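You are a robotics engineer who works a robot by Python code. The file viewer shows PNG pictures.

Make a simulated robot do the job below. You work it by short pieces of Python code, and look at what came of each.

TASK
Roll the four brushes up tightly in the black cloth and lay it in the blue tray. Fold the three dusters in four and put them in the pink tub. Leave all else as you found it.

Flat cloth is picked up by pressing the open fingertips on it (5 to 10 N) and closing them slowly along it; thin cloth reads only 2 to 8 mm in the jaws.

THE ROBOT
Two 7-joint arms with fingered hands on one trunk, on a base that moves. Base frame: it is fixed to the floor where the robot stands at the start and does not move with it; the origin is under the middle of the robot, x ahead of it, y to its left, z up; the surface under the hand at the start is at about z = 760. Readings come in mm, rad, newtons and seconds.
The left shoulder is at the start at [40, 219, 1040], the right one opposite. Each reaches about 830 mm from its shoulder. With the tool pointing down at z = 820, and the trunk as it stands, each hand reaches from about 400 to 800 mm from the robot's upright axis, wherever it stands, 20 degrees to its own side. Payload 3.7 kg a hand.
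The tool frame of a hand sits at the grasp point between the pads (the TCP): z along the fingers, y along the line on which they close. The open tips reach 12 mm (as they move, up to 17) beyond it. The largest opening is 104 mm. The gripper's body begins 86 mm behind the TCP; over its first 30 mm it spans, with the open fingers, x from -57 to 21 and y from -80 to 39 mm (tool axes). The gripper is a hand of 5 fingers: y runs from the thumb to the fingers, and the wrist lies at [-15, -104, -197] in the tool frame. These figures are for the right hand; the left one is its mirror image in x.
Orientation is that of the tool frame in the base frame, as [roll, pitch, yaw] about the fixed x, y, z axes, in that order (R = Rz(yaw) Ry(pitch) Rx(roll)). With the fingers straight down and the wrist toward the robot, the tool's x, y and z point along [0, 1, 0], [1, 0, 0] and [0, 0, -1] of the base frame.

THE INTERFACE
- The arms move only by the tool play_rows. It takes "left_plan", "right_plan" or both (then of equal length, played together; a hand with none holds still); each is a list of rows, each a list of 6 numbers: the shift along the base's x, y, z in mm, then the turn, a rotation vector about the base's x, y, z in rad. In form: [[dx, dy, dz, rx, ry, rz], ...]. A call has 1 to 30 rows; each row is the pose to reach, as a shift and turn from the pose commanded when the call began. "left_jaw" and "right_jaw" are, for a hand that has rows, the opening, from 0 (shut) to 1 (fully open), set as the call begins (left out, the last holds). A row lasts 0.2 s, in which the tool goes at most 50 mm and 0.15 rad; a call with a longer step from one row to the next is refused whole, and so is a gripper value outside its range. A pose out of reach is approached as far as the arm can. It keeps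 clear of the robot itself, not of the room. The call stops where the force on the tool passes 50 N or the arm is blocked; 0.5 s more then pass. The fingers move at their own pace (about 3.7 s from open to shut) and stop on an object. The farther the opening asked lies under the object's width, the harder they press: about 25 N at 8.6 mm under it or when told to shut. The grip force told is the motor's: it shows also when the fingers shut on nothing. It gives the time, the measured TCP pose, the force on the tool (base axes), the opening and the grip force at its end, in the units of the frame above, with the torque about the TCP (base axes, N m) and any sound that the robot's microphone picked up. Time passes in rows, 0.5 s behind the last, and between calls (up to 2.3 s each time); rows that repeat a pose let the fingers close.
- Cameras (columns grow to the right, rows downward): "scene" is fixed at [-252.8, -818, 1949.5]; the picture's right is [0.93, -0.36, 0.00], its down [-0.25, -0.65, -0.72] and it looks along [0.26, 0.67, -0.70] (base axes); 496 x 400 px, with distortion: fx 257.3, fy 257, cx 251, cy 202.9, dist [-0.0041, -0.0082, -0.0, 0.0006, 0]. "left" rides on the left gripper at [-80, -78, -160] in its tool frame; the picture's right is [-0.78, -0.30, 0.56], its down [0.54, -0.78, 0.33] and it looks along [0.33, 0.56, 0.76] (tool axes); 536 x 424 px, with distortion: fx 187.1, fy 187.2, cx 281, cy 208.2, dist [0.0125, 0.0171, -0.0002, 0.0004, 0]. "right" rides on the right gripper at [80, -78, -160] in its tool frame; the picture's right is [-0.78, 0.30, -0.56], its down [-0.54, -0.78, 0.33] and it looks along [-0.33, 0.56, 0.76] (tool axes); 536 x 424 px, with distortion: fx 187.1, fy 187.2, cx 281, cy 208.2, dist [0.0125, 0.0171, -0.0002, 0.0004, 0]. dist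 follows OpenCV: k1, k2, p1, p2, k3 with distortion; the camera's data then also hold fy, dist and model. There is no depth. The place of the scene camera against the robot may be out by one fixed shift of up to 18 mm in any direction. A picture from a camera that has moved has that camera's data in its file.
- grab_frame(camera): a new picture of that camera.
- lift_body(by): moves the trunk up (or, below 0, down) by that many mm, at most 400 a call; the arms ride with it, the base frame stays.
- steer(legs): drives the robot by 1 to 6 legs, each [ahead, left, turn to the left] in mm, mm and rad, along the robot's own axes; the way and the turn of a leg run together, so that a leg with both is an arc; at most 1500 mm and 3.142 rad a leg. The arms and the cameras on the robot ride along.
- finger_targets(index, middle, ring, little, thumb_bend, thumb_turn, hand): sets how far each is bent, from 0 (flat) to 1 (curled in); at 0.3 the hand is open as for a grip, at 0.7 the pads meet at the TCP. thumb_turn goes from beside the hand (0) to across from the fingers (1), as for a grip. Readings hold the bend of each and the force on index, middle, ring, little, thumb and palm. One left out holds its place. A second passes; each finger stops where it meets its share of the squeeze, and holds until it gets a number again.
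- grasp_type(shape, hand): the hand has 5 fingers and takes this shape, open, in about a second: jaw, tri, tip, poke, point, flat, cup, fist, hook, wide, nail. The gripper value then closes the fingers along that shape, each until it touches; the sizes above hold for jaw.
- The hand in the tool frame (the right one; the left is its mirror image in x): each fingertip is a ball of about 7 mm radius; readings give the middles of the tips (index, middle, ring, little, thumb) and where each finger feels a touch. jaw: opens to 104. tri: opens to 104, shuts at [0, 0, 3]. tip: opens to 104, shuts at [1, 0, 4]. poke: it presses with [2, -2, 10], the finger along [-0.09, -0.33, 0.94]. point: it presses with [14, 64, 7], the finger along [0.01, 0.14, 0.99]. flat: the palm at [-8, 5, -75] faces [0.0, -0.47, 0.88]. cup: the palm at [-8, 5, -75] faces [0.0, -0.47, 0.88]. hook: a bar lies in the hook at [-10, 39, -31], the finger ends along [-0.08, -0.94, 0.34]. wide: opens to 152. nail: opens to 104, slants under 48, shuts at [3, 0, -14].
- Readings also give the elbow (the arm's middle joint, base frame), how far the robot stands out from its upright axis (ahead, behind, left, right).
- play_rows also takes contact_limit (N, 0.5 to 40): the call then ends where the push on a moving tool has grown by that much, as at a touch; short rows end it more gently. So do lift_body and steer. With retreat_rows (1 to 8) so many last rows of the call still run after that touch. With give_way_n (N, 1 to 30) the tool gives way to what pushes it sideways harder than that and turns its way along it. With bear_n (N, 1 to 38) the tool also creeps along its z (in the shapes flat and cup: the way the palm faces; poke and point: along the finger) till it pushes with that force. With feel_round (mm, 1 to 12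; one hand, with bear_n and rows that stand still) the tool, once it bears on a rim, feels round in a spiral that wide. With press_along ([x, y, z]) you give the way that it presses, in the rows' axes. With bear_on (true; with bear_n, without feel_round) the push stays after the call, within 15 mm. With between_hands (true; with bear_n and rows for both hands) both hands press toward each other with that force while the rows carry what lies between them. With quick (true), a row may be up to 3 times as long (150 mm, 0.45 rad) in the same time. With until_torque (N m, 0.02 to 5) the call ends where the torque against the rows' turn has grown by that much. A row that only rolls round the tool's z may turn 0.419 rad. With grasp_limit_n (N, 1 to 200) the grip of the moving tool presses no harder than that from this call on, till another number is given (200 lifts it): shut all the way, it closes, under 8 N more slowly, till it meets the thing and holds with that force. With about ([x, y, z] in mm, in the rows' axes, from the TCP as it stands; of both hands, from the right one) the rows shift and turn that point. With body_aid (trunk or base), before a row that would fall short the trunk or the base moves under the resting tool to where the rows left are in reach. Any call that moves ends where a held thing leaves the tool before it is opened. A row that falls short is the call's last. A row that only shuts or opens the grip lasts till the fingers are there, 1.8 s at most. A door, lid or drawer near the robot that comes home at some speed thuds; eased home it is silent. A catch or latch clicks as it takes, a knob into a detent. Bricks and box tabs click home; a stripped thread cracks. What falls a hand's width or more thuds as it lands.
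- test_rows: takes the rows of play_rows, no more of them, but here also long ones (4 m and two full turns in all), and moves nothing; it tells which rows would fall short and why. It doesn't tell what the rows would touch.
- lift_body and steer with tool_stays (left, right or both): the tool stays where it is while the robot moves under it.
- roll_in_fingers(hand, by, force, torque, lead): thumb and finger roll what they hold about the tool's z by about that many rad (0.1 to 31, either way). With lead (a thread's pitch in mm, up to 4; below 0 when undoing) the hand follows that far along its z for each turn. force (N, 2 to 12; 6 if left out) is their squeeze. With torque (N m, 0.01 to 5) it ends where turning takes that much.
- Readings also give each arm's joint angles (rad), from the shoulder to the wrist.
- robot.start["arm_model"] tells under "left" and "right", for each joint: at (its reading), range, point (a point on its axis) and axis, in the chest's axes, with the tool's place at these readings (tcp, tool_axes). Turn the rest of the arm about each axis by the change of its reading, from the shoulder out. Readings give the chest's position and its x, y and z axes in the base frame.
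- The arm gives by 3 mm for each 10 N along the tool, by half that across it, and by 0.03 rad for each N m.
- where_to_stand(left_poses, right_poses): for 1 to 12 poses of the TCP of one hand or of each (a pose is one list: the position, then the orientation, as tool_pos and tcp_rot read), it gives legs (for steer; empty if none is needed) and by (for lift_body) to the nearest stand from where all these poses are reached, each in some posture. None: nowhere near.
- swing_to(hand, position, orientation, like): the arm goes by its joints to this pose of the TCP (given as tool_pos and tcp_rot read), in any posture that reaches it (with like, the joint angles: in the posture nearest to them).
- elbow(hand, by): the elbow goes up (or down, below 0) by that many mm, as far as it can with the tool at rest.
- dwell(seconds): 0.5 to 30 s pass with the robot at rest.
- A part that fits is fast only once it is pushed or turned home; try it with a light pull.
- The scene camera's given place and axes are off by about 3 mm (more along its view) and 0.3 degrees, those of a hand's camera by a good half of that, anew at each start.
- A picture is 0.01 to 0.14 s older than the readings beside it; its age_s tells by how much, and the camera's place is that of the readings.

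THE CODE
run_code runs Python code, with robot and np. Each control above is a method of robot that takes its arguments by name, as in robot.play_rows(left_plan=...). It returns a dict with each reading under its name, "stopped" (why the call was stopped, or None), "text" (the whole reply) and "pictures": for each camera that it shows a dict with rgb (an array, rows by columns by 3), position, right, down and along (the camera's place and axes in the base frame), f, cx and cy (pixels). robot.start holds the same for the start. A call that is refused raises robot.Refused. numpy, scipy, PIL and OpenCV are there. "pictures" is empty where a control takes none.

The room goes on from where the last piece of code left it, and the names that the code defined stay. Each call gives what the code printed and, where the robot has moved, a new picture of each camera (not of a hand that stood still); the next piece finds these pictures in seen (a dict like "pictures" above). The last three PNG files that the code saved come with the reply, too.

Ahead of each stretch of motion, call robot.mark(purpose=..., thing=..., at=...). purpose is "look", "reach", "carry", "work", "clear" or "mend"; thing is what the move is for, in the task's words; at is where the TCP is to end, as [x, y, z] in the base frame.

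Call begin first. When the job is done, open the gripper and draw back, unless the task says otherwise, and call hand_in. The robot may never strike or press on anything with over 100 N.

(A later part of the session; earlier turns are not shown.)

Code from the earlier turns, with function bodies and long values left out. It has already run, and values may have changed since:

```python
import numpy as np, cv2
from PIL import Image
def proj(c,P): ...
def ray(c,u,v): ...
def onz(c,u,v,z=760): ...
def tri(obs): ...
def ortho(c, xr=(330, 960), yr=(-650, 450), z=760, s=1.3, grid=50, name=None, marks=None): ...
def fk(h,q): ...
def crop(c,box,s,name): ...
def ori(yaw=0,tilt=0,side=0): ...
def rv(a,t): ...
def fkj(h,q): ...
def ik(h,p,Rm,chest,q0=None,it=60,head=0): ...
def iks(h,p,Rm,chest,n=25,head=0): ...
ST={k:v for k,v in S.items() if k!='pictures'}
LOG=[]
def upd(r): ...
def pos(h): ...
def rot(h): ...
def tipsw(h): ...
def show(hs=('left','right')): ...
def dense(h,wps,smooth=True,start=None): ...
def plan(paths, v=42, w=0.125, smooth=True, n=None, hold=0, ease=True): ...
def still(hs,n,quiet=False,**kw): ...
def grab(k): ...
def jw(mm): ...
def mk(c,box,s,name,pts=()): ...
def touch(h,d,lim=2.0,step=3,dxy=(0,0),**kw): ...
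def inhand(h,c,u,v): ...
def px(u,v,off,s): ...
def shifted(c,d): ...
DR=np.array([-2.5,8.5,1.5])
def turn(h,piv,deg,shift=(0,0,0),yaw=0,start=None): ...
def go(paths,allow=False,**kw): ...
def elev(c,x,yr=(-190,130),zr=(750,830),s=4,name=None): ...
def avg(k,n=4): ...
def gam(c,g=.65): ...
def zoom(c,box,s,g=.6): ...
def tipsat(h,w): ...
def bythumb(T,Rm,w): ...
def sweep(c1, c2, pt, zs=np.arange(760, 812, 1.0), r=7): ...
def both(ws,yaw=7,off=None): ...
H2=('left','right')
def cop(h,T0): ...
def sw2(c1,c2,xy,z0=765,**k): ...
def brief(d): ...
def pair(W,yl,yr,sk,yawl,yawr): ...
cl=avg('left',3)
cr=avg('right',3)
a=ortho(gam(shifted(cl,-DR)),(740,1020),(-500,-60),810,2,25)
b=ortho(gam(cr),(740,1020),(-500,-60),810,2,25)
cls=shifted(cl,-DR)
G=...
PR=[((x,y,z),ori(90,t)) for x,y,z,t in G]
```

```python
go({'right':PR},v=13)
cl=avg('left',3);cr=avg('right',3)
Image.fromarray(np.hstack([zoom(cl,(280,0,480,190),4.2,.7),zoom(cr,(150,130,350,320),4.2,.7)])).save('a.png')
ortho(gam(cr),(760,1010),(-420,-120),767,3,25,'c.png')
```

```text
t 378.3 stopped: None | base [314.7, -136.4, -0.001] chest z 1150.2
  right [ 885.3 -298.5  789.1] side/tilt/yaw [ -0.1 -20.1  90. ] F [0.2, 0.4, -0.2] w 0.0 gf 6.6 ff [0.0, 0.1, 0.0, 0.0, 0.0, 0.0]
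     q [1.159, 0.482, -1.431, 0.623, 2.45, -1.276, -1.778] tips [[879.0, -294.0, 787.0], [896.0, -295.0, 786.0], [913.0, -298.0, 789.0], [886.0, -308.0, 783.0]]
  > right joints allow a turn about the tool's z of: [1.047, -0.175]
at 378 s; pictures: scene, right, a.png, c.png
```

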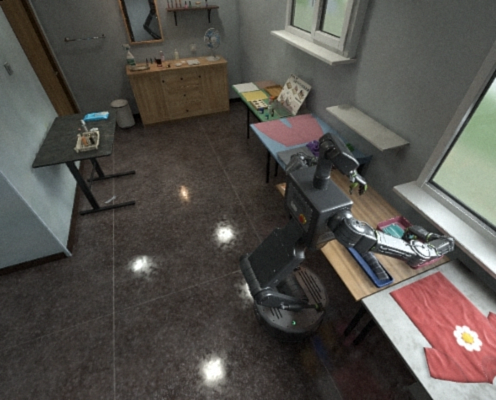

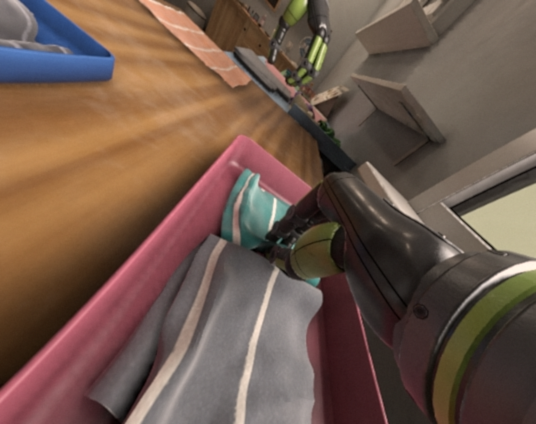

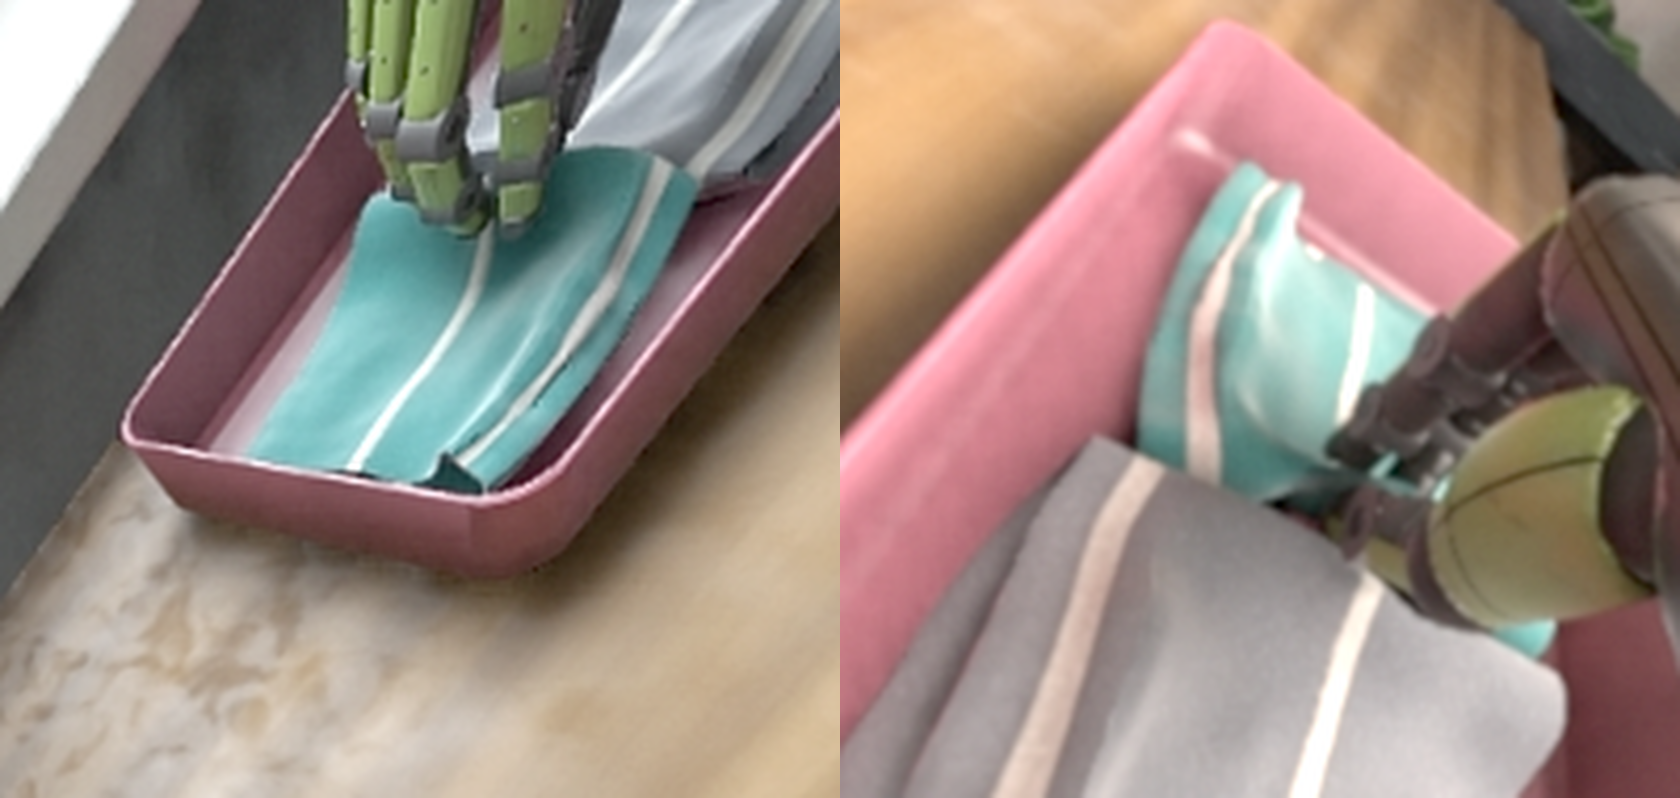

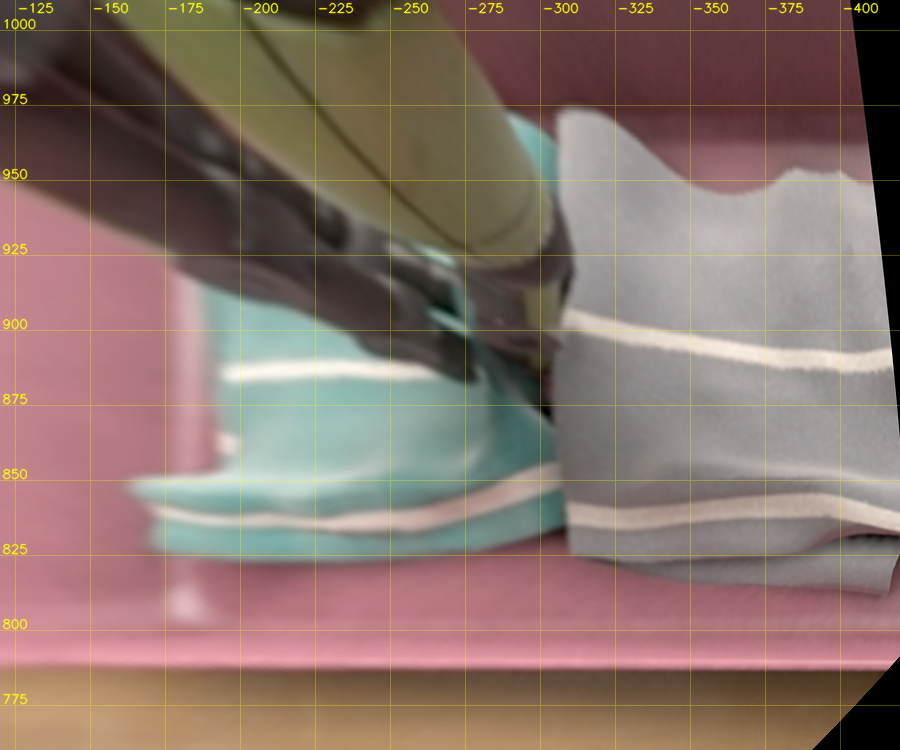

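```python
robot.mark(purpose='clear',thing='the teal duster',at=[880,-305,860])
rows=[[0,0,1,0,0,0],[0,0,3,0,0,0],[0,0,5,0,0,0],[0,-1,8,0,0,0],[0,-3,13,0,0,0],[0,-6,22,-.02,0,0],[0,-9,36,-.06,0,0],[-2,-9,54,-.13,0,0],[-5,-7,71,-.2,0,0]]
r=upd(robot.play_rows(right_plan=rows,right_jaw=jw(22)));show(('right',))
cl=avg('left',3);cr2=avg('right',3)
Image.fromarray(np.hstack([zoom(cl,(280,0,480,190),4.2,.7),zoom(cr2,(120,200,356,424),3.566,.7)[:798]])).save('a.png')
ortho(gam(cr2),(760,1010),(-420,-120),767,3,25,'c.png')
```

```text
t 380.6 stopped: None | base [314.7, -136.4, -0.001] chest z 1150.2
  right [ 880.  -306.2  859.9] side/tilt/yaw [-0.2 -8.4 89.9] F [0.3, 0.5, 0.1] w 21.5 gf 0.1 ff [0.1, 0.0, 0.0, 0.1, 0.1, 0.0]
     q [1.346, 0.63, -1.517, 0.998, 2.253, -1.185, -1.424] tips [[874.0, -288.0, 858.0], [892.0, -288.0, 859.0], [908.0, -287.0, 863.0], [880.0, -325.0, 854.0]]
  > right joints allow a turn about the tool's z of: [0.873, -0.524]
at 381 s; pictures: scene, right, a.png, c.png
```

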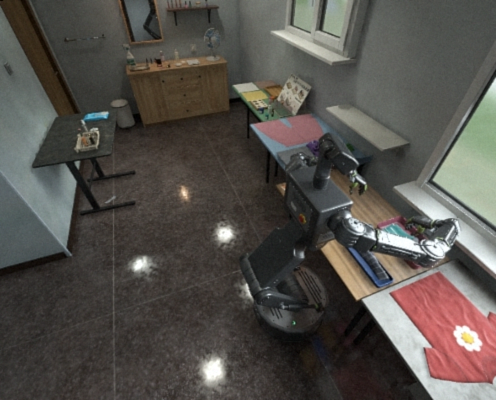

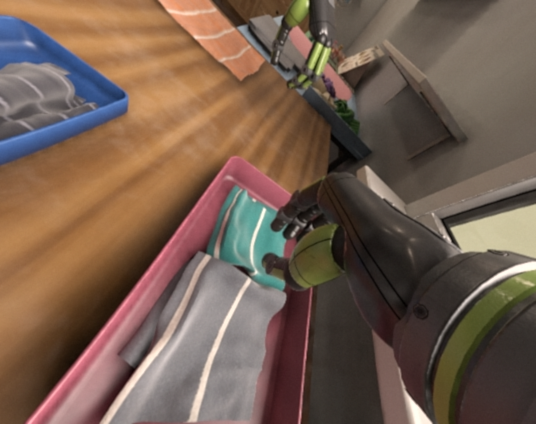

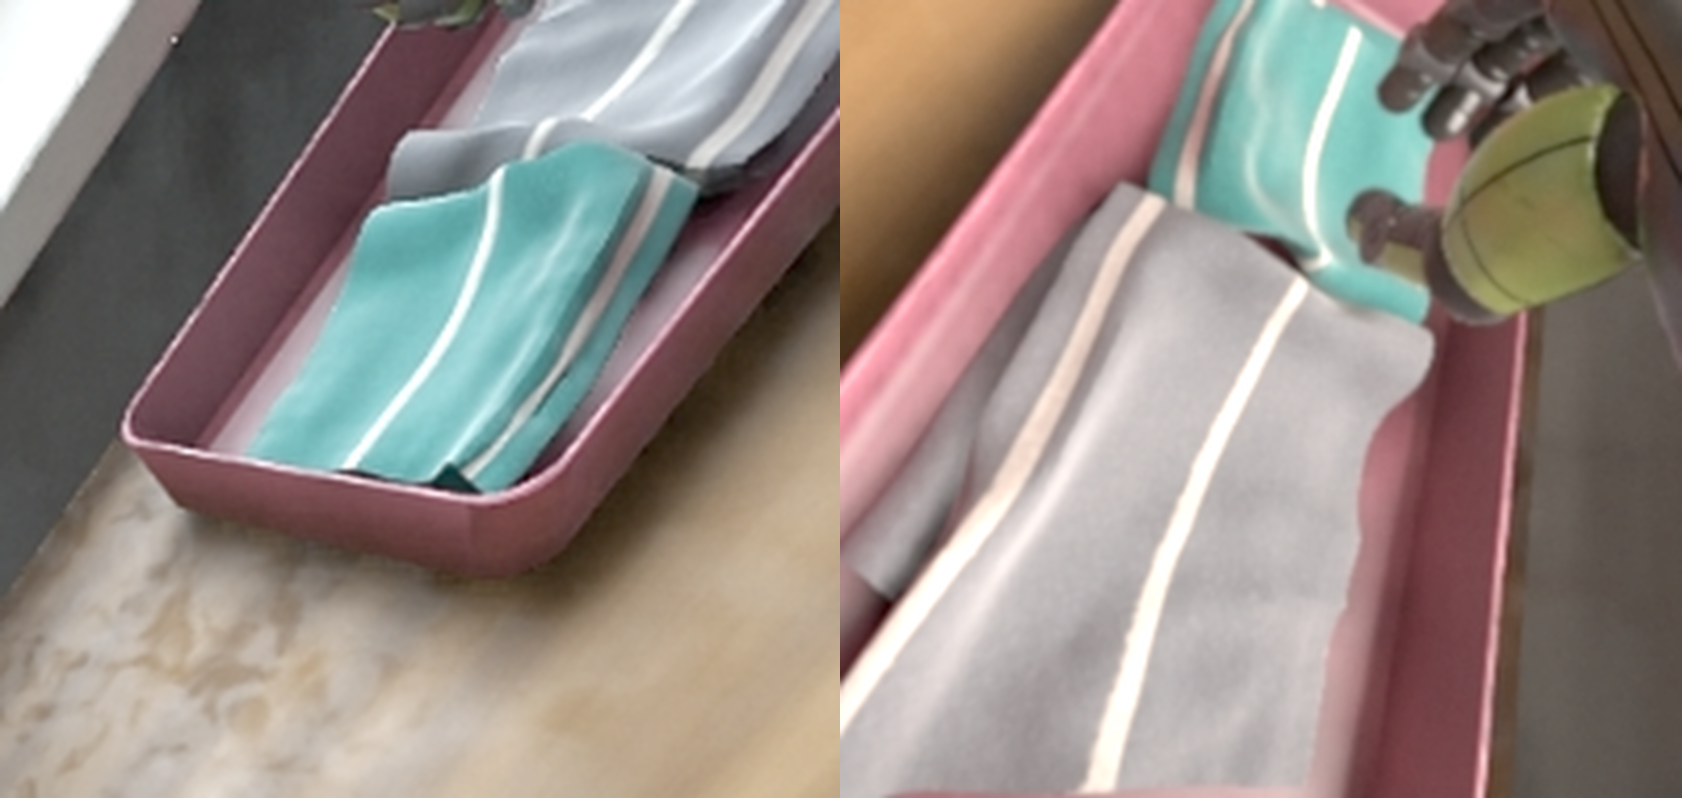

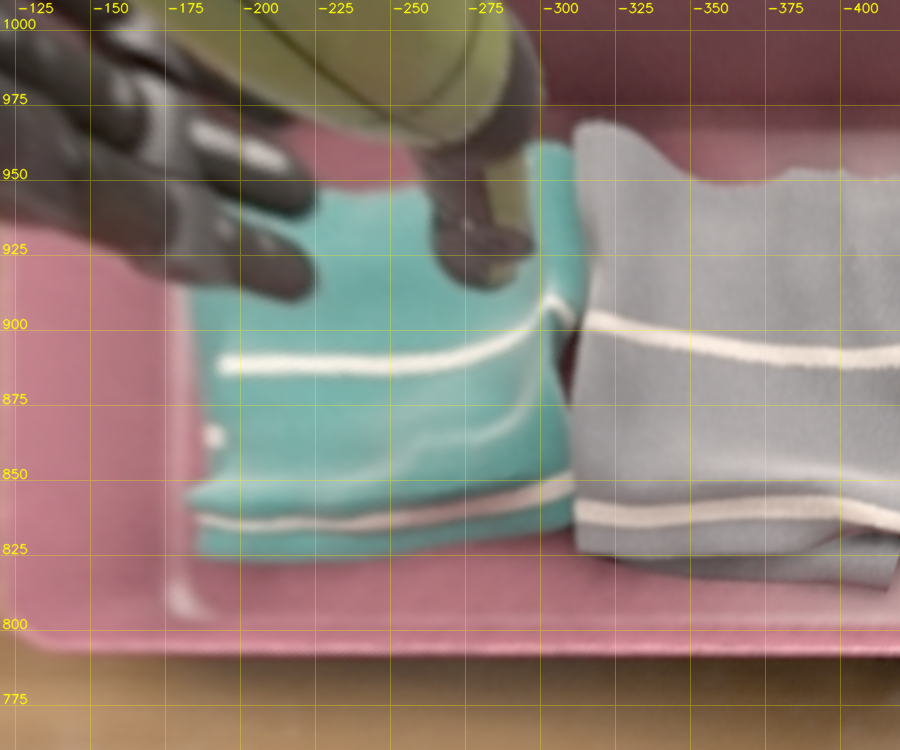

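```python
cls=shifted(cl,-DR)
def L(x,y): return (cls,280+x/4.2-.5,y/4.2-.5)
def Rr(x,y): return (cr2,120+(x-840)/3.566-.5,200+y/3.566-.5)
print('teal stripe top',tri([L(498,170),Rr(1322,262)]))
print('teal far end',tri([L(378,205),Rr(1425,295)]))
print('teal near stripe',tri([L(660,168),Rr(1185,205)]))
print('grey stripe top',tri([L(552,120),Rr(1300,284)]))
print('grey far end',tri([L(408,132),Rr(1430,335)]))
print('teal flat',tri([L(400,410),Rr(1345,60)]))
print('teal fin',tri([L(445,452),(cr2,245,188)]))
```

```text
teal stripe top (array([ 903.36, -311.93,  782.97]), [1.7408060745609262, 1.7408060745610738])
teal far end (array([ 950.86, -304.59,  781.25]), [0.49657000997544815, 0.4965700099754518])
teal near stripe (array([ 849.69, -312.89,  775.52]), [1.5539826862321953, 1.5539826862324668])
grey stripe top (array([ 894.07, -324.97,  787.5 ]), [0.10499851887519503, 0.10499851887522094])
grey far end (array([ 948.2 , -322.94,  793.56]), [0.36403962544896196, 0.3640396254488496])
teal flat (array([ 884.48, -219.38,  773.17]), [1.311065960152152, 1.3110659601522738])
teal fin (array([ 842.35, -194.75,  784.99]), [3.7340617030048153, 3.7340617030045746])
at 381 s; pictures: none, as the robot has not moved
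```

```python
robot.mark(purpose='reach',thing='the orange duster',at=[583,170,878])
PR=[((840,-280,878),ori(55,-4)),((768,-238,880),ori(2,0.5))]
PL=[((776,12,881),ori(-16,0.3)),((766,-34,880),ori(-3,0.8))]
go({'right':PR,'left':PL},test=True)
go({'right':PR,'left':PL},right_jaw=jw(44),left_jaw=jw(44))
cr=avg('right',3);cl=avg('left',3)
ortho(gam(cr),(520,1010),(-510,-120),768,2.4,25,'c.png')
cs=avg('scene',4);mk(gam(cs),(340,180,470,300),8,'b.png')
```

```text
14 rows every row is in reach
left fingertips at the last pose, as now bent (base frame): [[793.0, -41.0, 876.0], [794.0, -24.0, 876.0], [796.0, -9.0, 880.0], [799.0, 6.0, 892.0], [738.0, -33.0, 878.0]]
right fingertips at the last pose, as now bent (base frame): [[786.0, -231.0, 876.0], [787.0, -248.0, 876.0], [788.0, -265.0, 880.0], [791.0, -280.0, 892.0], [749.0, -238.0, 877.0]]
t 384.3 stopped: None | base [314.7, -136.5, -0.001] chest z 1150.0
  right [ 768.2 -237.9  880. ] side/tilt/yaw [0.  0.3 2.4] F [0.2, 0.3, 0.2] w 43.3 gf 0.1 ff [0.0, 0.0, 0.1, 0.0, 0.1, 0.0]
     q [1.6, 0.67, -1.864, 2.126, 0.777, -1.292, 1.607] tips [[797.0, -231.0, 876.0], [798.0, -248.0, 876.0], [799.0, -264.0, 879.0], [738.0, -239.0, 878.0]]
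  left [766.8 -33.7 880.6] side/tilt/yaw [-0.1  1.  -2.8] F [0.2, 0.1, 0.3] w 44.5 gf 0.1 ff [0.0, 0.0, 0.0, 0.0, 0.0, 0.1]
     q [0.813, 0.56, -0.948, 2.126, 0.492, -1.71, 1.033] tips [[795.0, -41.0, 876.0], [796.0, -24.0, 875.0], [796.0, -8.0, 880.0], [737.0, -32.0, 878.0]]
  > left joints allow a turn about the tool's z of: [4.014, -1.745]
  > right joints allow a turn about the tool's z of: [1.745, -0.873]
at 384 s; pictures: scene, right, left, c.png, b.png
```

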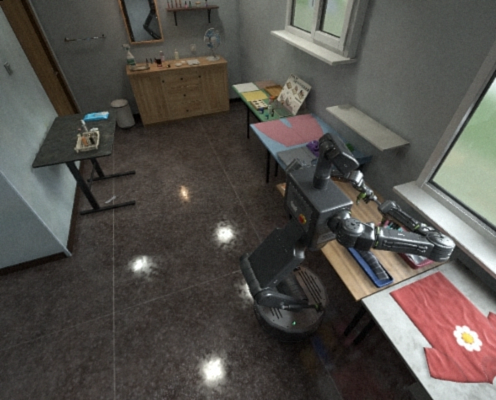

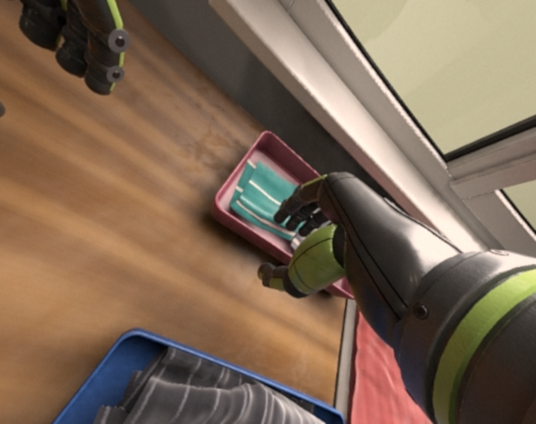

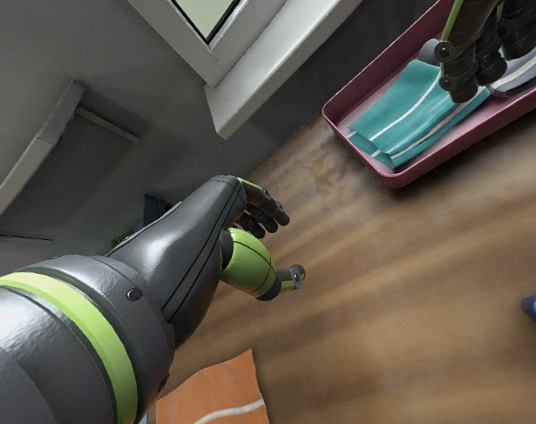

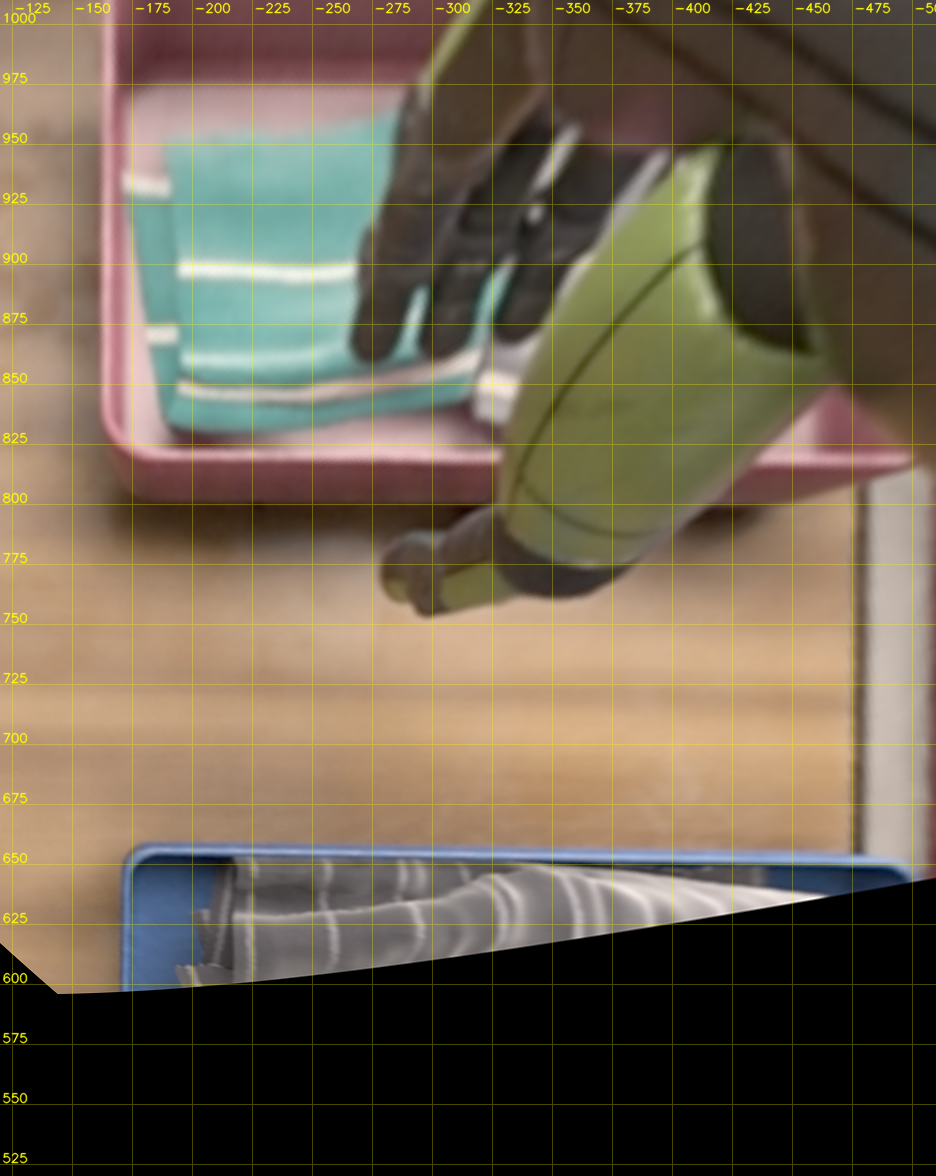

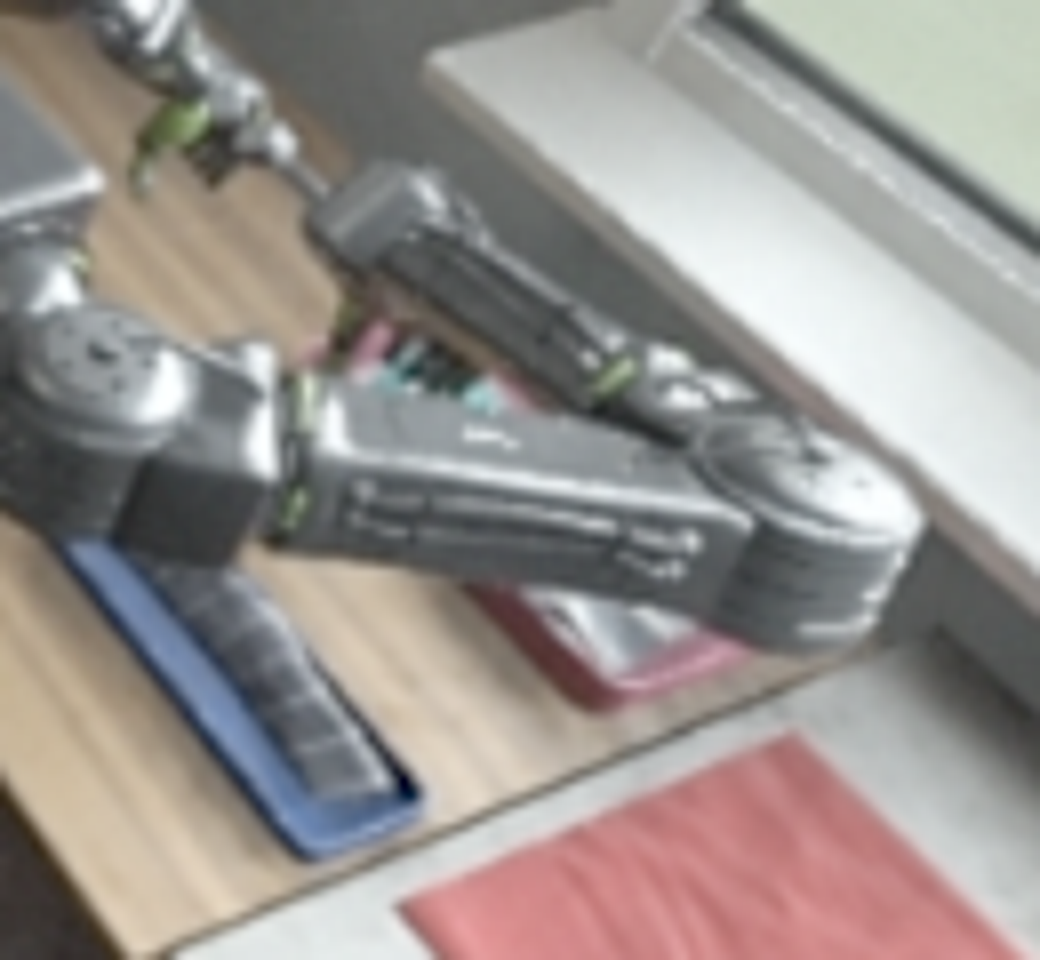

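```python
r=upd(robot.steer(legs=[[-183,396,0]]));show()
cl=avg('left',4);cr=avg('right',4)
a=ortho(gam(cl),(410,760),(100,450),761,2.4,25);b=ortho(gam(shifted(cr,DR)),(410,760),(100,450),761,2.4,25)
Image.fromarray(np.hstack([a,b])).save('c.png')
```

```text
t 387.4 stopped: None | base [126.0, 259.4, 0.006] chest z 1150.0
  left [577.  363.4 880.6] side/tilt/yaw [ 0.1  0.8 -2.6] F [-0.2, 0.2, 0.2] w 44.5 gf 0.1 ff [0.0, 0.1, 0.0, 0.0, 0.0, 0.0]
     q [0.813, 0.56, -0.951, 2.128, 0.487, -1.714, 1.033] tips [[605.0, 356.0, 876.0], [606.0, 373.0, 876.0], [607.0, 389.0, 880.0], [547.0, 365.0, 878.0]]
  right [579.3 159.2 880.4] side/tilt/yaw [0.1 0.4 2.6] F [0.2, 0.4, 0.4] w 43.3 gf 0.1 ff [0.0, 0.1, 0.0, 0.1, 0.0, 0.0]
     q [1.6, 0.672, -1.862, 2.128, 0.78, -1.29, 1.607] tips [[608.0, 166.0, 876.0], [609.0, 149.0, 876.0], [610.0, 133.0, 879.0], [549.0, 158.0, 878.0]]
at 387 s; pictures: scene, right, left, c.png
```

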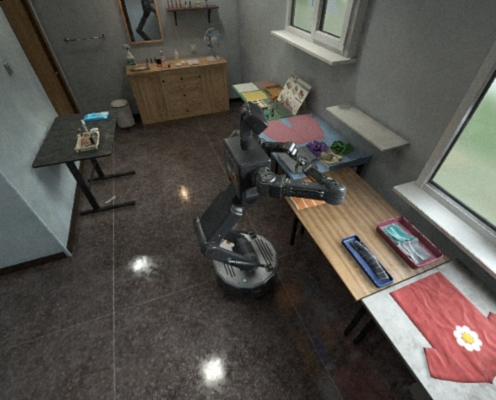

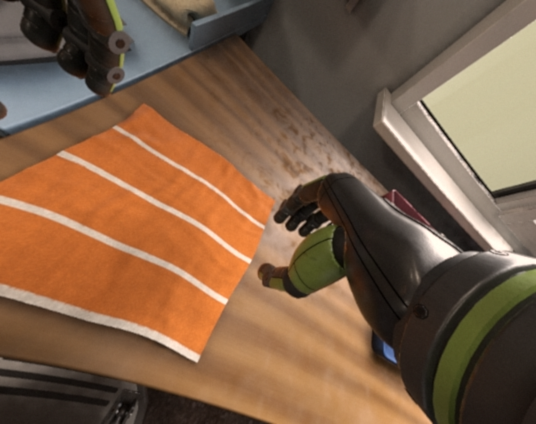

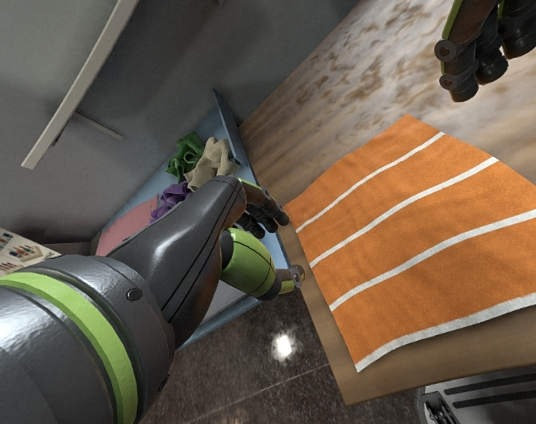

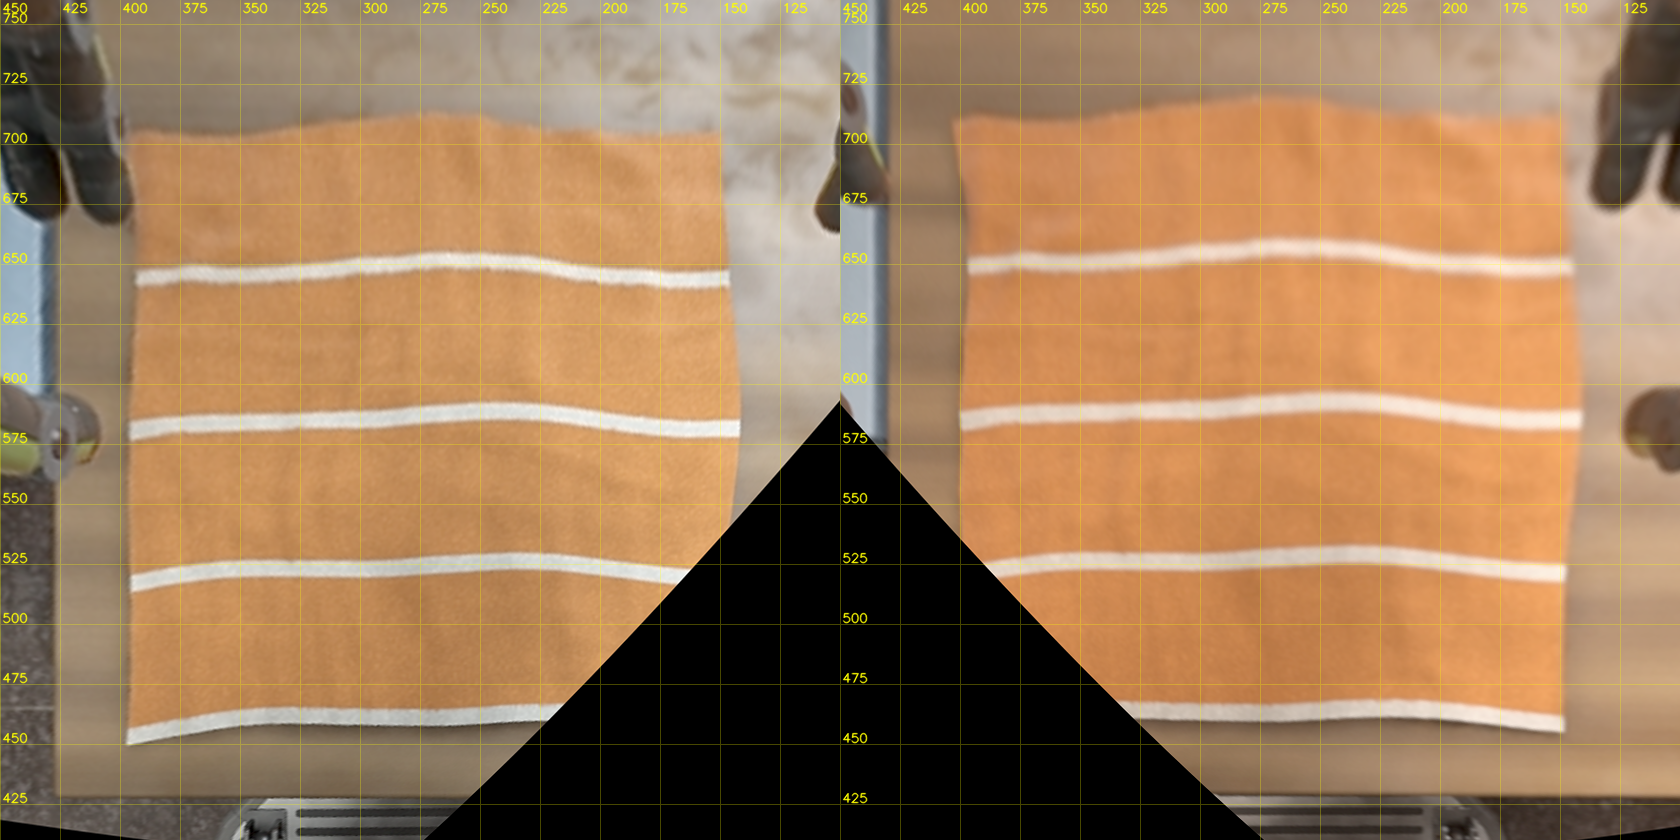

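```python
TL=np.array([581,362,776.]);TR=np.array([584,168,773.5])
RL=ori(-2,0.8);RR=ori(1,0.5)
robot.mark(purpose='reach',thing='the orange duster',at=TR.tolist())
go({'left':[(TL+[-1,0,50],RL),(TL,RL)],'right':[(TR+[-1,-2,50],RR),(TR,RR)]},v=26)
T0={h:np.array(ST[h+'_torque']) for h in H2}
still(H2,5,bear_n=8)
print({h:cop(h,T0[h]) for h in H2})
cl=avg('left',2);cr=avg('right',2)
a=ortho(gam(cl),(500,660),(300,440),761,5,25,marks=tipsw('left'));b=ortho(gam(cr),(500,660),(100,240),759.5,5,25,marks=tipsw('right'))
Image.fromarray(np.hstack([a,b])).save('c.png')
```

```text
t 389.0 stopped: None | base [125.9, 259.6, 0.004] chest z 1149.1
  left [580.9 361.5 776.3] side/tilt/yaw [ 0.3  0.9 -2.2] F [-0.3, 0.2, 0.4] w 44.5 gf 0.0 ff [0.1, 0.1, 0.0, 0.0, 0.0, 0.0]
     q [0.639, 0.562, -1.049, 1.967, 0.288, -1.456, 1.051] tips [[609.0, 354.0, 772.0], [610.0, 372.0, 771.0], [610.0, 387.0, 776.0], [551.0, 363.0, 774.0]]
  right [583.6 167.3 773.4] side/tilt/yaw [0.  0.6 1.1] F [0.3, 0.4, 0.5] w 43.3 gf 0.1 ff [0.1, 0.0, 0.1, 0.0, 0.0, 0.0]
     q [1.368, 0.578, -1.948, 1.95, 0.525, -1.204, 1.717] tips [[612.0, 173.0, 769.0], [613.0, 157.0, 769.0], [614.0, 141.0, 772.0], [554.0, 167.0, 771.0]]
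  > left joints allow a turn about the tool's z of: [3.84, -0.873]
  > right joints allow a turn about the tool's z of: [1.92, -1.047]
t 390.5 stopped: None | base [125.9, 259.6, 0.004] chest z 1149.3
  left [582.  361.6 771.1] side/tilt/yaw [ 0.1  0.3 -2.1] F [-1.0, 1.1, 9.8] w 42.0 gf 0.2 ff [0.0, 0.0, 0.0, 0.0, 0.1, 0.0]
     q [0.628, 0.56, -1.051, 1.951, 0.269, -1.431, 1.054] tips [[609.0, 354.0, 767.0], [611.0, 371.0, 767.0], [611.0, 387.0, 771.0], [553.0, 363.0, 768.0]]
  right [584.6 167.7 770.7] side/tilt/yaw [ 0.1 -0.1  1.1] F [-0.8, -0.4, 9.3] w 43.9 gf 0.0 ff [0.0, 0.1, 0.1, 0.0, 0.0, 0.1]
     q [1.356, 0.574, -1.948, 1.936, 0.506, -1.199, 1.721] tips [[613.0, 174.0, 767.0], [613.0, 157.0, 767.0], [615.0, 141.0, 769.0], [555.0, 168.0, 768.0]]
  > left joints allow a turn about the tool's z of: [3.84, -0.873]
  > right joints allow a turn about the tool's z of: [1.92, -1.047]
{'left': 10.0, 'right': 25.7}
at 391 s; pictures: scene, right, left, c.png
```

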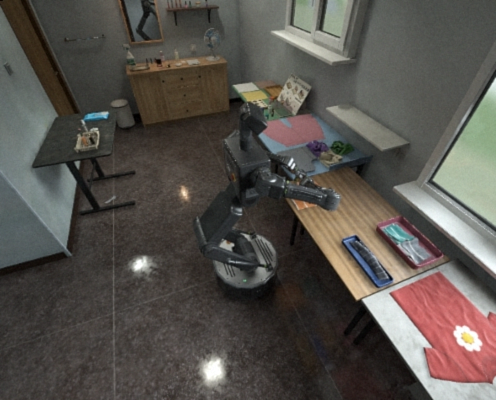

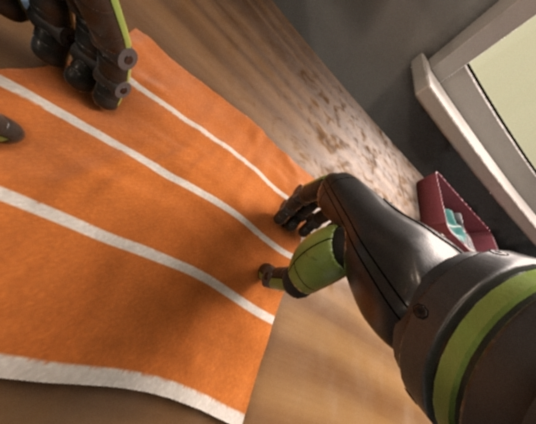

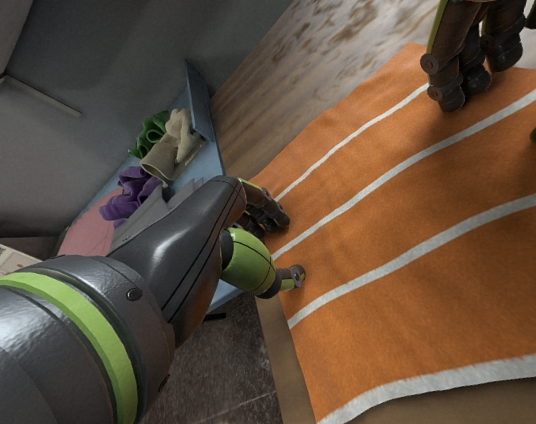

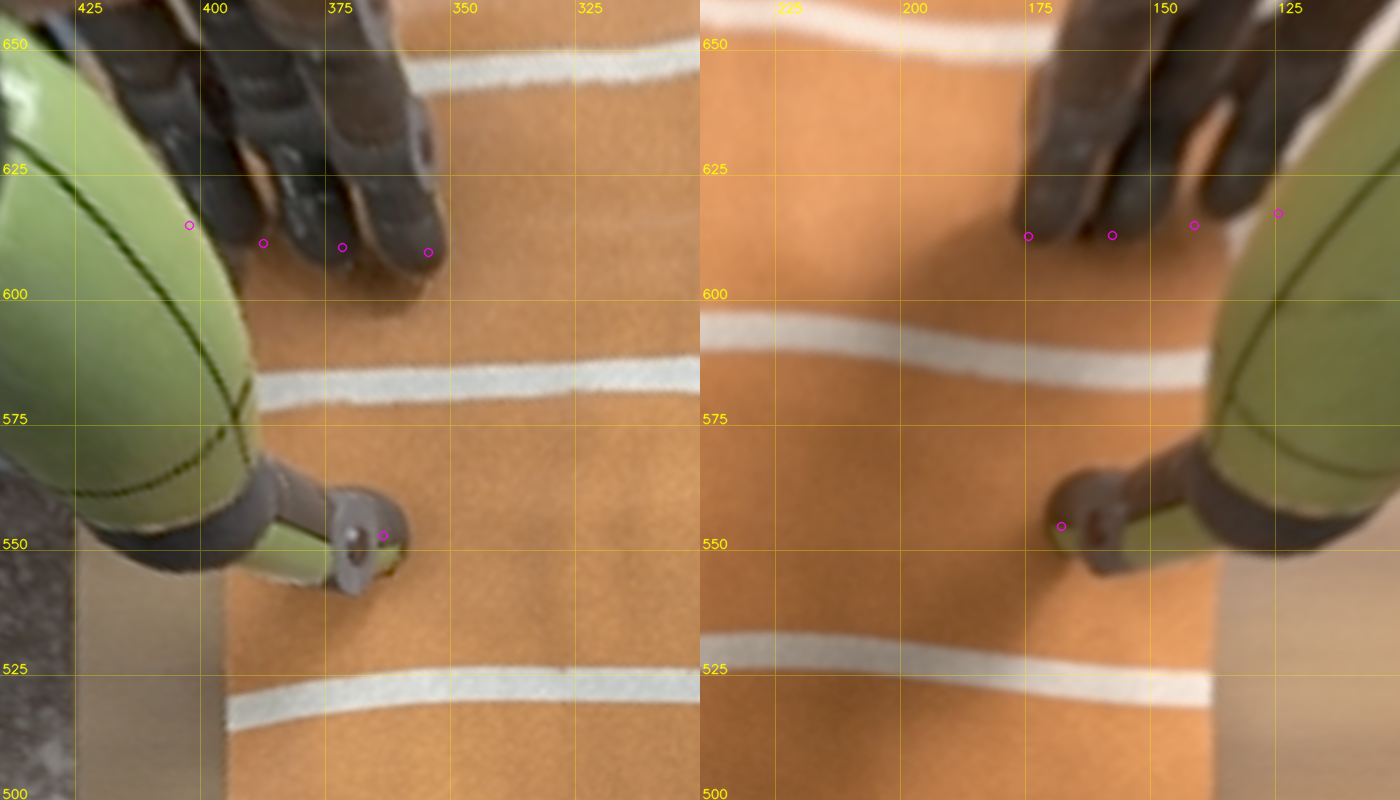

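```python
r=upd(robot.play_rows(right_plan=[[0,0,0,0,-.011,0]]*2,left_plan=[[0,0,0,0,-.001,0]]*2,bear_n=8));show()
print({h:cop(h,T0[h]) for h in H2})
```

```text
t 391.3 stopped: None | base [125.9, 259.5, 0.004] chest z 1149.2
  left [581.1 360.9 771.3] side/tilt/yaw [ 0.2  0.3 -2.2] F [-1.3, 0.5, 7.0] w 45.2 gf 0.1 ff [0.0, 0.0, 0.0, 0.0, 0.1, 0.1]
     q [0.628, 0.56, -1.052, 1.953, 0.267, -1.435, 1.054] tips [[611.0, 353.0, 766.0], [610.0, 371.0, 768.0], [611.0, 386.0, 771.0], [551.0, 362.0, 769.0]]
  right [584.3 167.9 771. ] side/tilt/yaw [ 0.2 -0.5  1. ] F [-1.2, 0.5, 7.5] w 43.3 gf 0.1 ff [0.0, 0.0, 0.0, 0.1, 0.0, 0.0]
     q [1.354, 0.574, -1.948, 1.943, 0.494, -1.204, 1.73] tips [[613.0, 175.0, 768.0], [613.0, 157.0, 768.0], [615.0, 141.0, 770.0], [555.0, 168.0, 768.0]]
  > left joints allow a turn about the tool's z of: [3.84, -0.873]
  > right joints allow a turn about the tool's z of: [1.92, -1.047]
{'left': 32.7, 'right': 22.6}
at 391 s; pictures: scene, left
```

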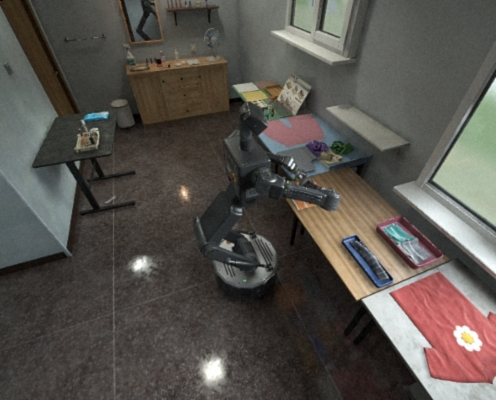

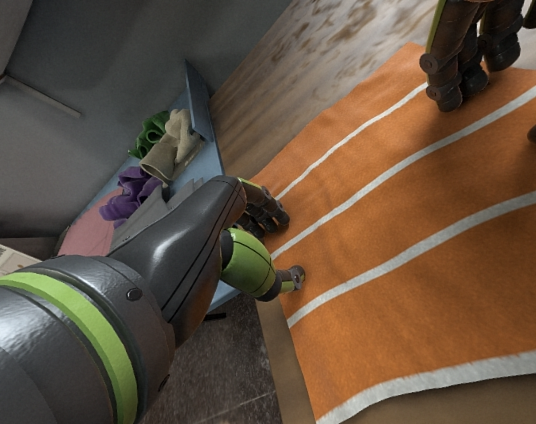

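```python
for d in LOG[-26:]:
    if 'left_torque' in d: print(round(d['clock'],1),'L',d['left_torque'],d['left_contact_force'],'R',d['right_torque'],d['right_contact_force'])
print(ST['text'])
```

```text
323.9 L [-0.03, 0.07, -0.02] [0.4, 0.3, 0.4] R [-0.03, 0.01, -0.01] [-0.1, 0.2, 0.1]
326.8 L [0.05, -0.02, 0.03] [-0.2, -0.3, 0.1] R [-0.03, 0.04, -0.01] [0.1, 0.3, 0.3]
329.1 L [-0.03, 0.01, -0.01] [-0.1, 0.2, 0.4] R [-0.07, 0.01, -0.04] [-0.1, 0.5, 0.2]
330.6 L [-0.01, 0.05, -0.02] [-0.9, 0.8, 7.6] R [-0.11, -0.05, -0.06] [-1.1, -1.2, 8.6]
335.0 L [-0.02, 0.02, -0.02] [1.2, -1.0, 7.4] R [-0.08, 0.04, -0.02] [0.9, 1.1, 8.2]
336.6 L [-0.01, 0.0, 0.0] [0.1, -0.1, -0.1] R [-0.05, -0.03, -0.03] [-0.3, 0.4, -0.2]
338.3 L [-0.06, -0.07, -0.01] [-0.5, 0.4, 0.2] R [-0.05, -0.01, -0.03] [-0.1, 0.4, -0.2]
339.8 L [-0.04, -0.07, 0.01] [-0.6, 0.8, 8.4] R [-0.05, 0.02, -0.02] [0.0, 0.4, 0.0]
343.5 L [0.03, -0.02, -0.01] [-0.3, 0.3, 8.1] R [-0.03, 0.02, -0.01] [0.0, 0.4, 0.2]
345.0 L [0.01, -0.05, 0.03] [-0.4, -0.2, 0.2] R [-0.04, 0.05, -0.02] [0.1, 0.4, 0.3]
349.5 L [-0.01, 0.04, -0.04] [-0.2, 0.1, 0.3] R [-0.03, 0.03, -0.04] [0.3, 0.6, 0.0]
351.5 L [-0.02, -0.02, -0.01] [-0.5, 0.2, 0.0] R [-0.02, 0.04, -0.03] [0.3, 0.4, 0.0]
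356.1 L [0.04, 0.01, 0.02] [-0.1, -0.2, 0.4] R [-0.08, 0.05, 0.03] [0.3, 0.5, 0.1]
357.6 L [0.01, -0.02, 0.01] [-0.3, 0.0, 0.3] R [-0.1, 0.05, 0.04] [0.3, 0.6, 0.3]
359.1 L [-0.02, -0.05, 0.01] [-0.4, 0.1, 0.1] R [0.04, 0.05, 0.05] [-1.4, -1.1, 8.2]
361.6 L [0.03, -0.07, 0.04] [-0.6, -0.3, 0.0] R [-0.08, 0.06, 0.02] [0.7, 1.0, 7.0]
363.5 L [-0.03, -0.06, 0.0] [-0.5, 0.2, 0.1] R [-0.03, 0.04, 0.02] [0.1, 0.3, -0.3]
366.4 L [-0.03, -0.05, 0.0] [-0.4, 0.3, 0.2] R [-0.08, 0.0, 0.0] [-0.1, 0.4, 0.1]
369.8 L [-0.02, -0.06, 0.01] [-0.5, 0.1, 0.2] R [-0.07, 0.05, 0.02] [0.2, 0.4, -0.1]
378.3 L [-0.05, 0.01, -0.02] [0.0, 0.3, 0.3] R [-0.05, 0.04, 0.03] [0.2, 0.4, -0.2]
380.6 L [-0.07, -0.06, -0.01] [-0.5, 0.5, 0.3] R [-0.07, 0.06, 0.04] [0.3, 0.5, 0.1]
384.3 L [-0.03, 0.04, -0.02] [0.2, 0.1, 0.3] R [-0.04, 0.06, -0.01] [0.2, 0.3, 0.2]
387.4 L [-0.04, -0.03, 0.0] [-0.2, 0.2, 0.2] R [-0.06, 0.07, -0.02] [0.2, 0.4, 0.4]
389.0 L [-0.04, -0.02, -0.01] [-0.3, 0.2, 0.4] R [-0.05, 0.09, -0.01] [0.3, 0.4, 0.5]
390.5 L [0.0, -0.12, 0.05] [-1.0, 1.1, 9.8] R [-0.09, -0.15, -0.04] [-0.8, -0.4, 9.3]
391.3 L [-0.01, -0.25, -0.01] [-1.3, 0.5, 7.0] R [-0.06, -0.08, -0.05] [-1.2, 0.5, 7.5]
clock: 391.3
left_tool_pos: [581.1, 360.9, 771.3]
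left_tcp_rot: [-3.136, -0.004, 1.532]
left_contact_force: [-1.3, 0.5, 7.0]
left_torque: [-0.01, -0.25, -0.01]
left_grip_width: 45.2
left_finger_force: 0.1
left_shape: jaw
left_bend: [0.53, 0.53, 0.53, 0.53, 0.51, 1.0]
left_finger forces: [0.0, 0.0, 0.0, 0.0, 0.1, 0.1]
left_fingertips: [[-6.9, 30.5, 4.7], [11.3, 28.7, 3.4], [26.7, 28.4, -0.2], [41.8, 31.3, -12.2], [0.3, -30.1, 2.2]]
left_joint angles: [0.628, 0.56, -1.052, 1.953, 0.267, -1.435, 1.054]
left_elbow: [335.2, 632.0, 930.0]
right_tool_pos: [584.3, 167.9, 771.0]
right_tcp_rot: [3.133, -0.003, 1.588]
right_contact_force: [-1.2, 0.5, 7.5]
right_torque: [-0.06, -0.08, -0.05]
right_grip_width: 43.3
right_finger_force: 0.1
right_shape: jaw
right_bend: [0.53, 0.53, 0.53, 0.53, 0.53, 1.0]
right_finger forces: [0.0, 0.0, 0.0, 0.1, 0.0, 0.0]
right_fingertips: [[6.2, 28.6, 3.7], [-11.1, 28.7, 3.2], [-27.2, 29.8, 1.3], [-44.0, 31.8, -11.6], [0.5, -29.8, 2.4]]
right_joint angles: [1.354, 0.574, -1.948, 1.943, 0.494, -1.204, 1.73]
right_elbow: [434.8, -116.0, 1083.0]
left joints allow a turn about the tool's z of: [3.84, -0.873]
right joints allow a turn about the tool's z of: [1.92, -1.047]
trunk travel left (down, up): [-388.0, 84.0]
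robot x, y, heading: [125.9, 259.5, 0.004]
stands out: [520.0, 350.0, 440.0, 450.0]
chest position: [125.6, 258.6, 1149.2]
chest axes: [[1.0, 0.0043, 0.0], [-0.0043, 1.0, 0.0], [0.0, 0.0, 1.0]]
at 391 s; pictures: none, as the robot has not moved
```

```python
T0={'left':np.array([-.035,-.01,0]),'right':np.array([-.05,.07,-.01])}
r=upd(robot.play_rows(right_plan=[[0,0,0,0,-.010,0]]*2,left_plan=[[0,0,0,0,-.010,0]]*2,bear_n=8));show()
print({h:(cop(h,T0[h]),ST[h+'_torque']) for h in H2})
```

```text
t 392.3 stopped: None | base [125.9, 259.6, 0.004] chest z 1149.3
  left [581.8 361.1 771.1] side/tilt/yaw [ 0.2 -0.4 -2.2] F [-1.2, 1.1, 9.2] w 44.8 gf 0.1 ff [0.0, 0.0, 0.0, 0.1, 0.1, 0.0]
     q [0.623, 0.562, -1.054, 1.957, 0.251, -1.426, 1.059] tips [[612.0, 353.0, 767.0], [611.0, 371.0, 768.0], [611.0, 387.0, 772.0], [552.0, 363.0, 769.0]]
  right [584.9 168.6 771.2] side/tilt/yaw [ 0.2 -0.9  1. ] F [-0.8, -0.5, 9.9] w 43.5 gf 0.1 ff [0.0, 0.0, 0.0, 0.0, 0.0, 0.1]
     q [1.351, 0.574, -1.946, 1.944, 0.483, -1.21, 1.735] tips [[615.0, 175.0, 767.0], [614.0, 158.0, 768.0], [615.0, 142.0, 770.0], [556.0, 167.0, 768.0]]
  > left joints allow a turn about the tool's z of: [3.84, -0.873]
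  > right joints allow a turn about the tool's z of: [1.92, -1.047]
{'left': (24.8, [0.0, -0.24, 0.01]), 'right': (-13.2, [-0.1, 0.2, -0.04])}
at 392 s; pictures: scene
```

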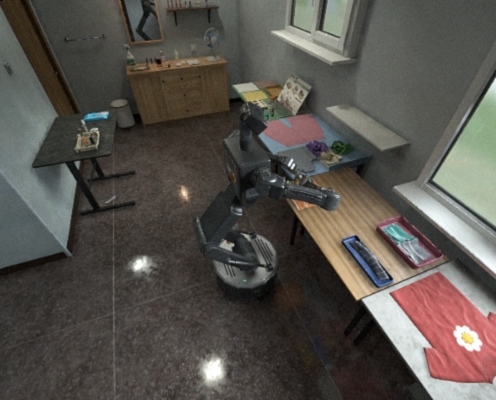

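```python
r=upd(robot.play_rows(right_plan=[[0,0,0,0,.003,0]]*12,left_plan=[[0,0,0,0,-.005,0]]*12,bear_n=8,left_jaw=0,right_jaw=0,grasp_limit_n=7));show()
print({h:ST[h+'_fingertips'] for h in H2})
cl=avg('left',3);cr=avg('right',3)
a=ortho(gam(cl),(440,730),(110,430),763,2.7,25);b=ortho(gam(shifted(cr,DR)),(440,730),(110,430),763,2.7,25)
Image.fromarray(np.hstack([a,b])).save('c.png')
Image.fromarray(np.hstack([zoom(cl,(230,170,370,330),6,.7),zoom(cr,(190,170,330,330),6,.7)])).save('a.png')
```

```text
t 394.9 stopped: None | base [126.0, 259.6, 0.004] chest z 1149.1
  left [581.3 361.  771.6] side/tilt/yaw [ 0.  -0.4 -2.2] F [-0.3, -1.0, 7.4] w 0.0 gf 6.9 ff [0.0, 0.0, 0.0, 0.0, 0.9, 0.1]
     q [0.62, 0.564, -1.052, 1.963, 0.251, -1.426, 1.061] tips [[583.0, 355.0, 767.0], [584.0, 372.0, 768.0], [582.0, 388.0, 771.0], [569.0, 362.0, 767.0]]
  right [584.6 168.3 771.8] side/tilt/yaw [-0.  -0.8  1.1] F [-0.2, 1.0, 7.6] w 0.0 gf 6.6 ff [0.0, 0.0, 0.0, 0.0, 0.1, 0.1]
     q [1.353, 0.572, -1.946, 1.946, 0.487, -1.215, 1.73] tips [[588.0, 173.0, 768.0], [588.0, 157.0, 768.0], [585.0, 141.0, 771.0], [573.0, 168.0, 769.0]]
  > left joints allow a turn about the tool's z of: [3.84, -0.873]
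  > right joints allow a turn about the tool's z of: [1.92, -1.047]
{'left': [[-6.2, 1.8, 4.2], [11.0, 2.1, 3.2], [26.8, 0.0, 0.2], [43.0, 2.4, -12.6], [0.1, -12.6, 4.2]], 'right': [[4.7, 3.0, 3.9], [-11.0, 2.7, 3.7], [-27.5, 0.2, 0.8], [-43.5, 1.6, -12.6], [-0.5, -11.5, 2.5]]}
at 395 s; pictures: scene, right, left, c.png, a.png
```

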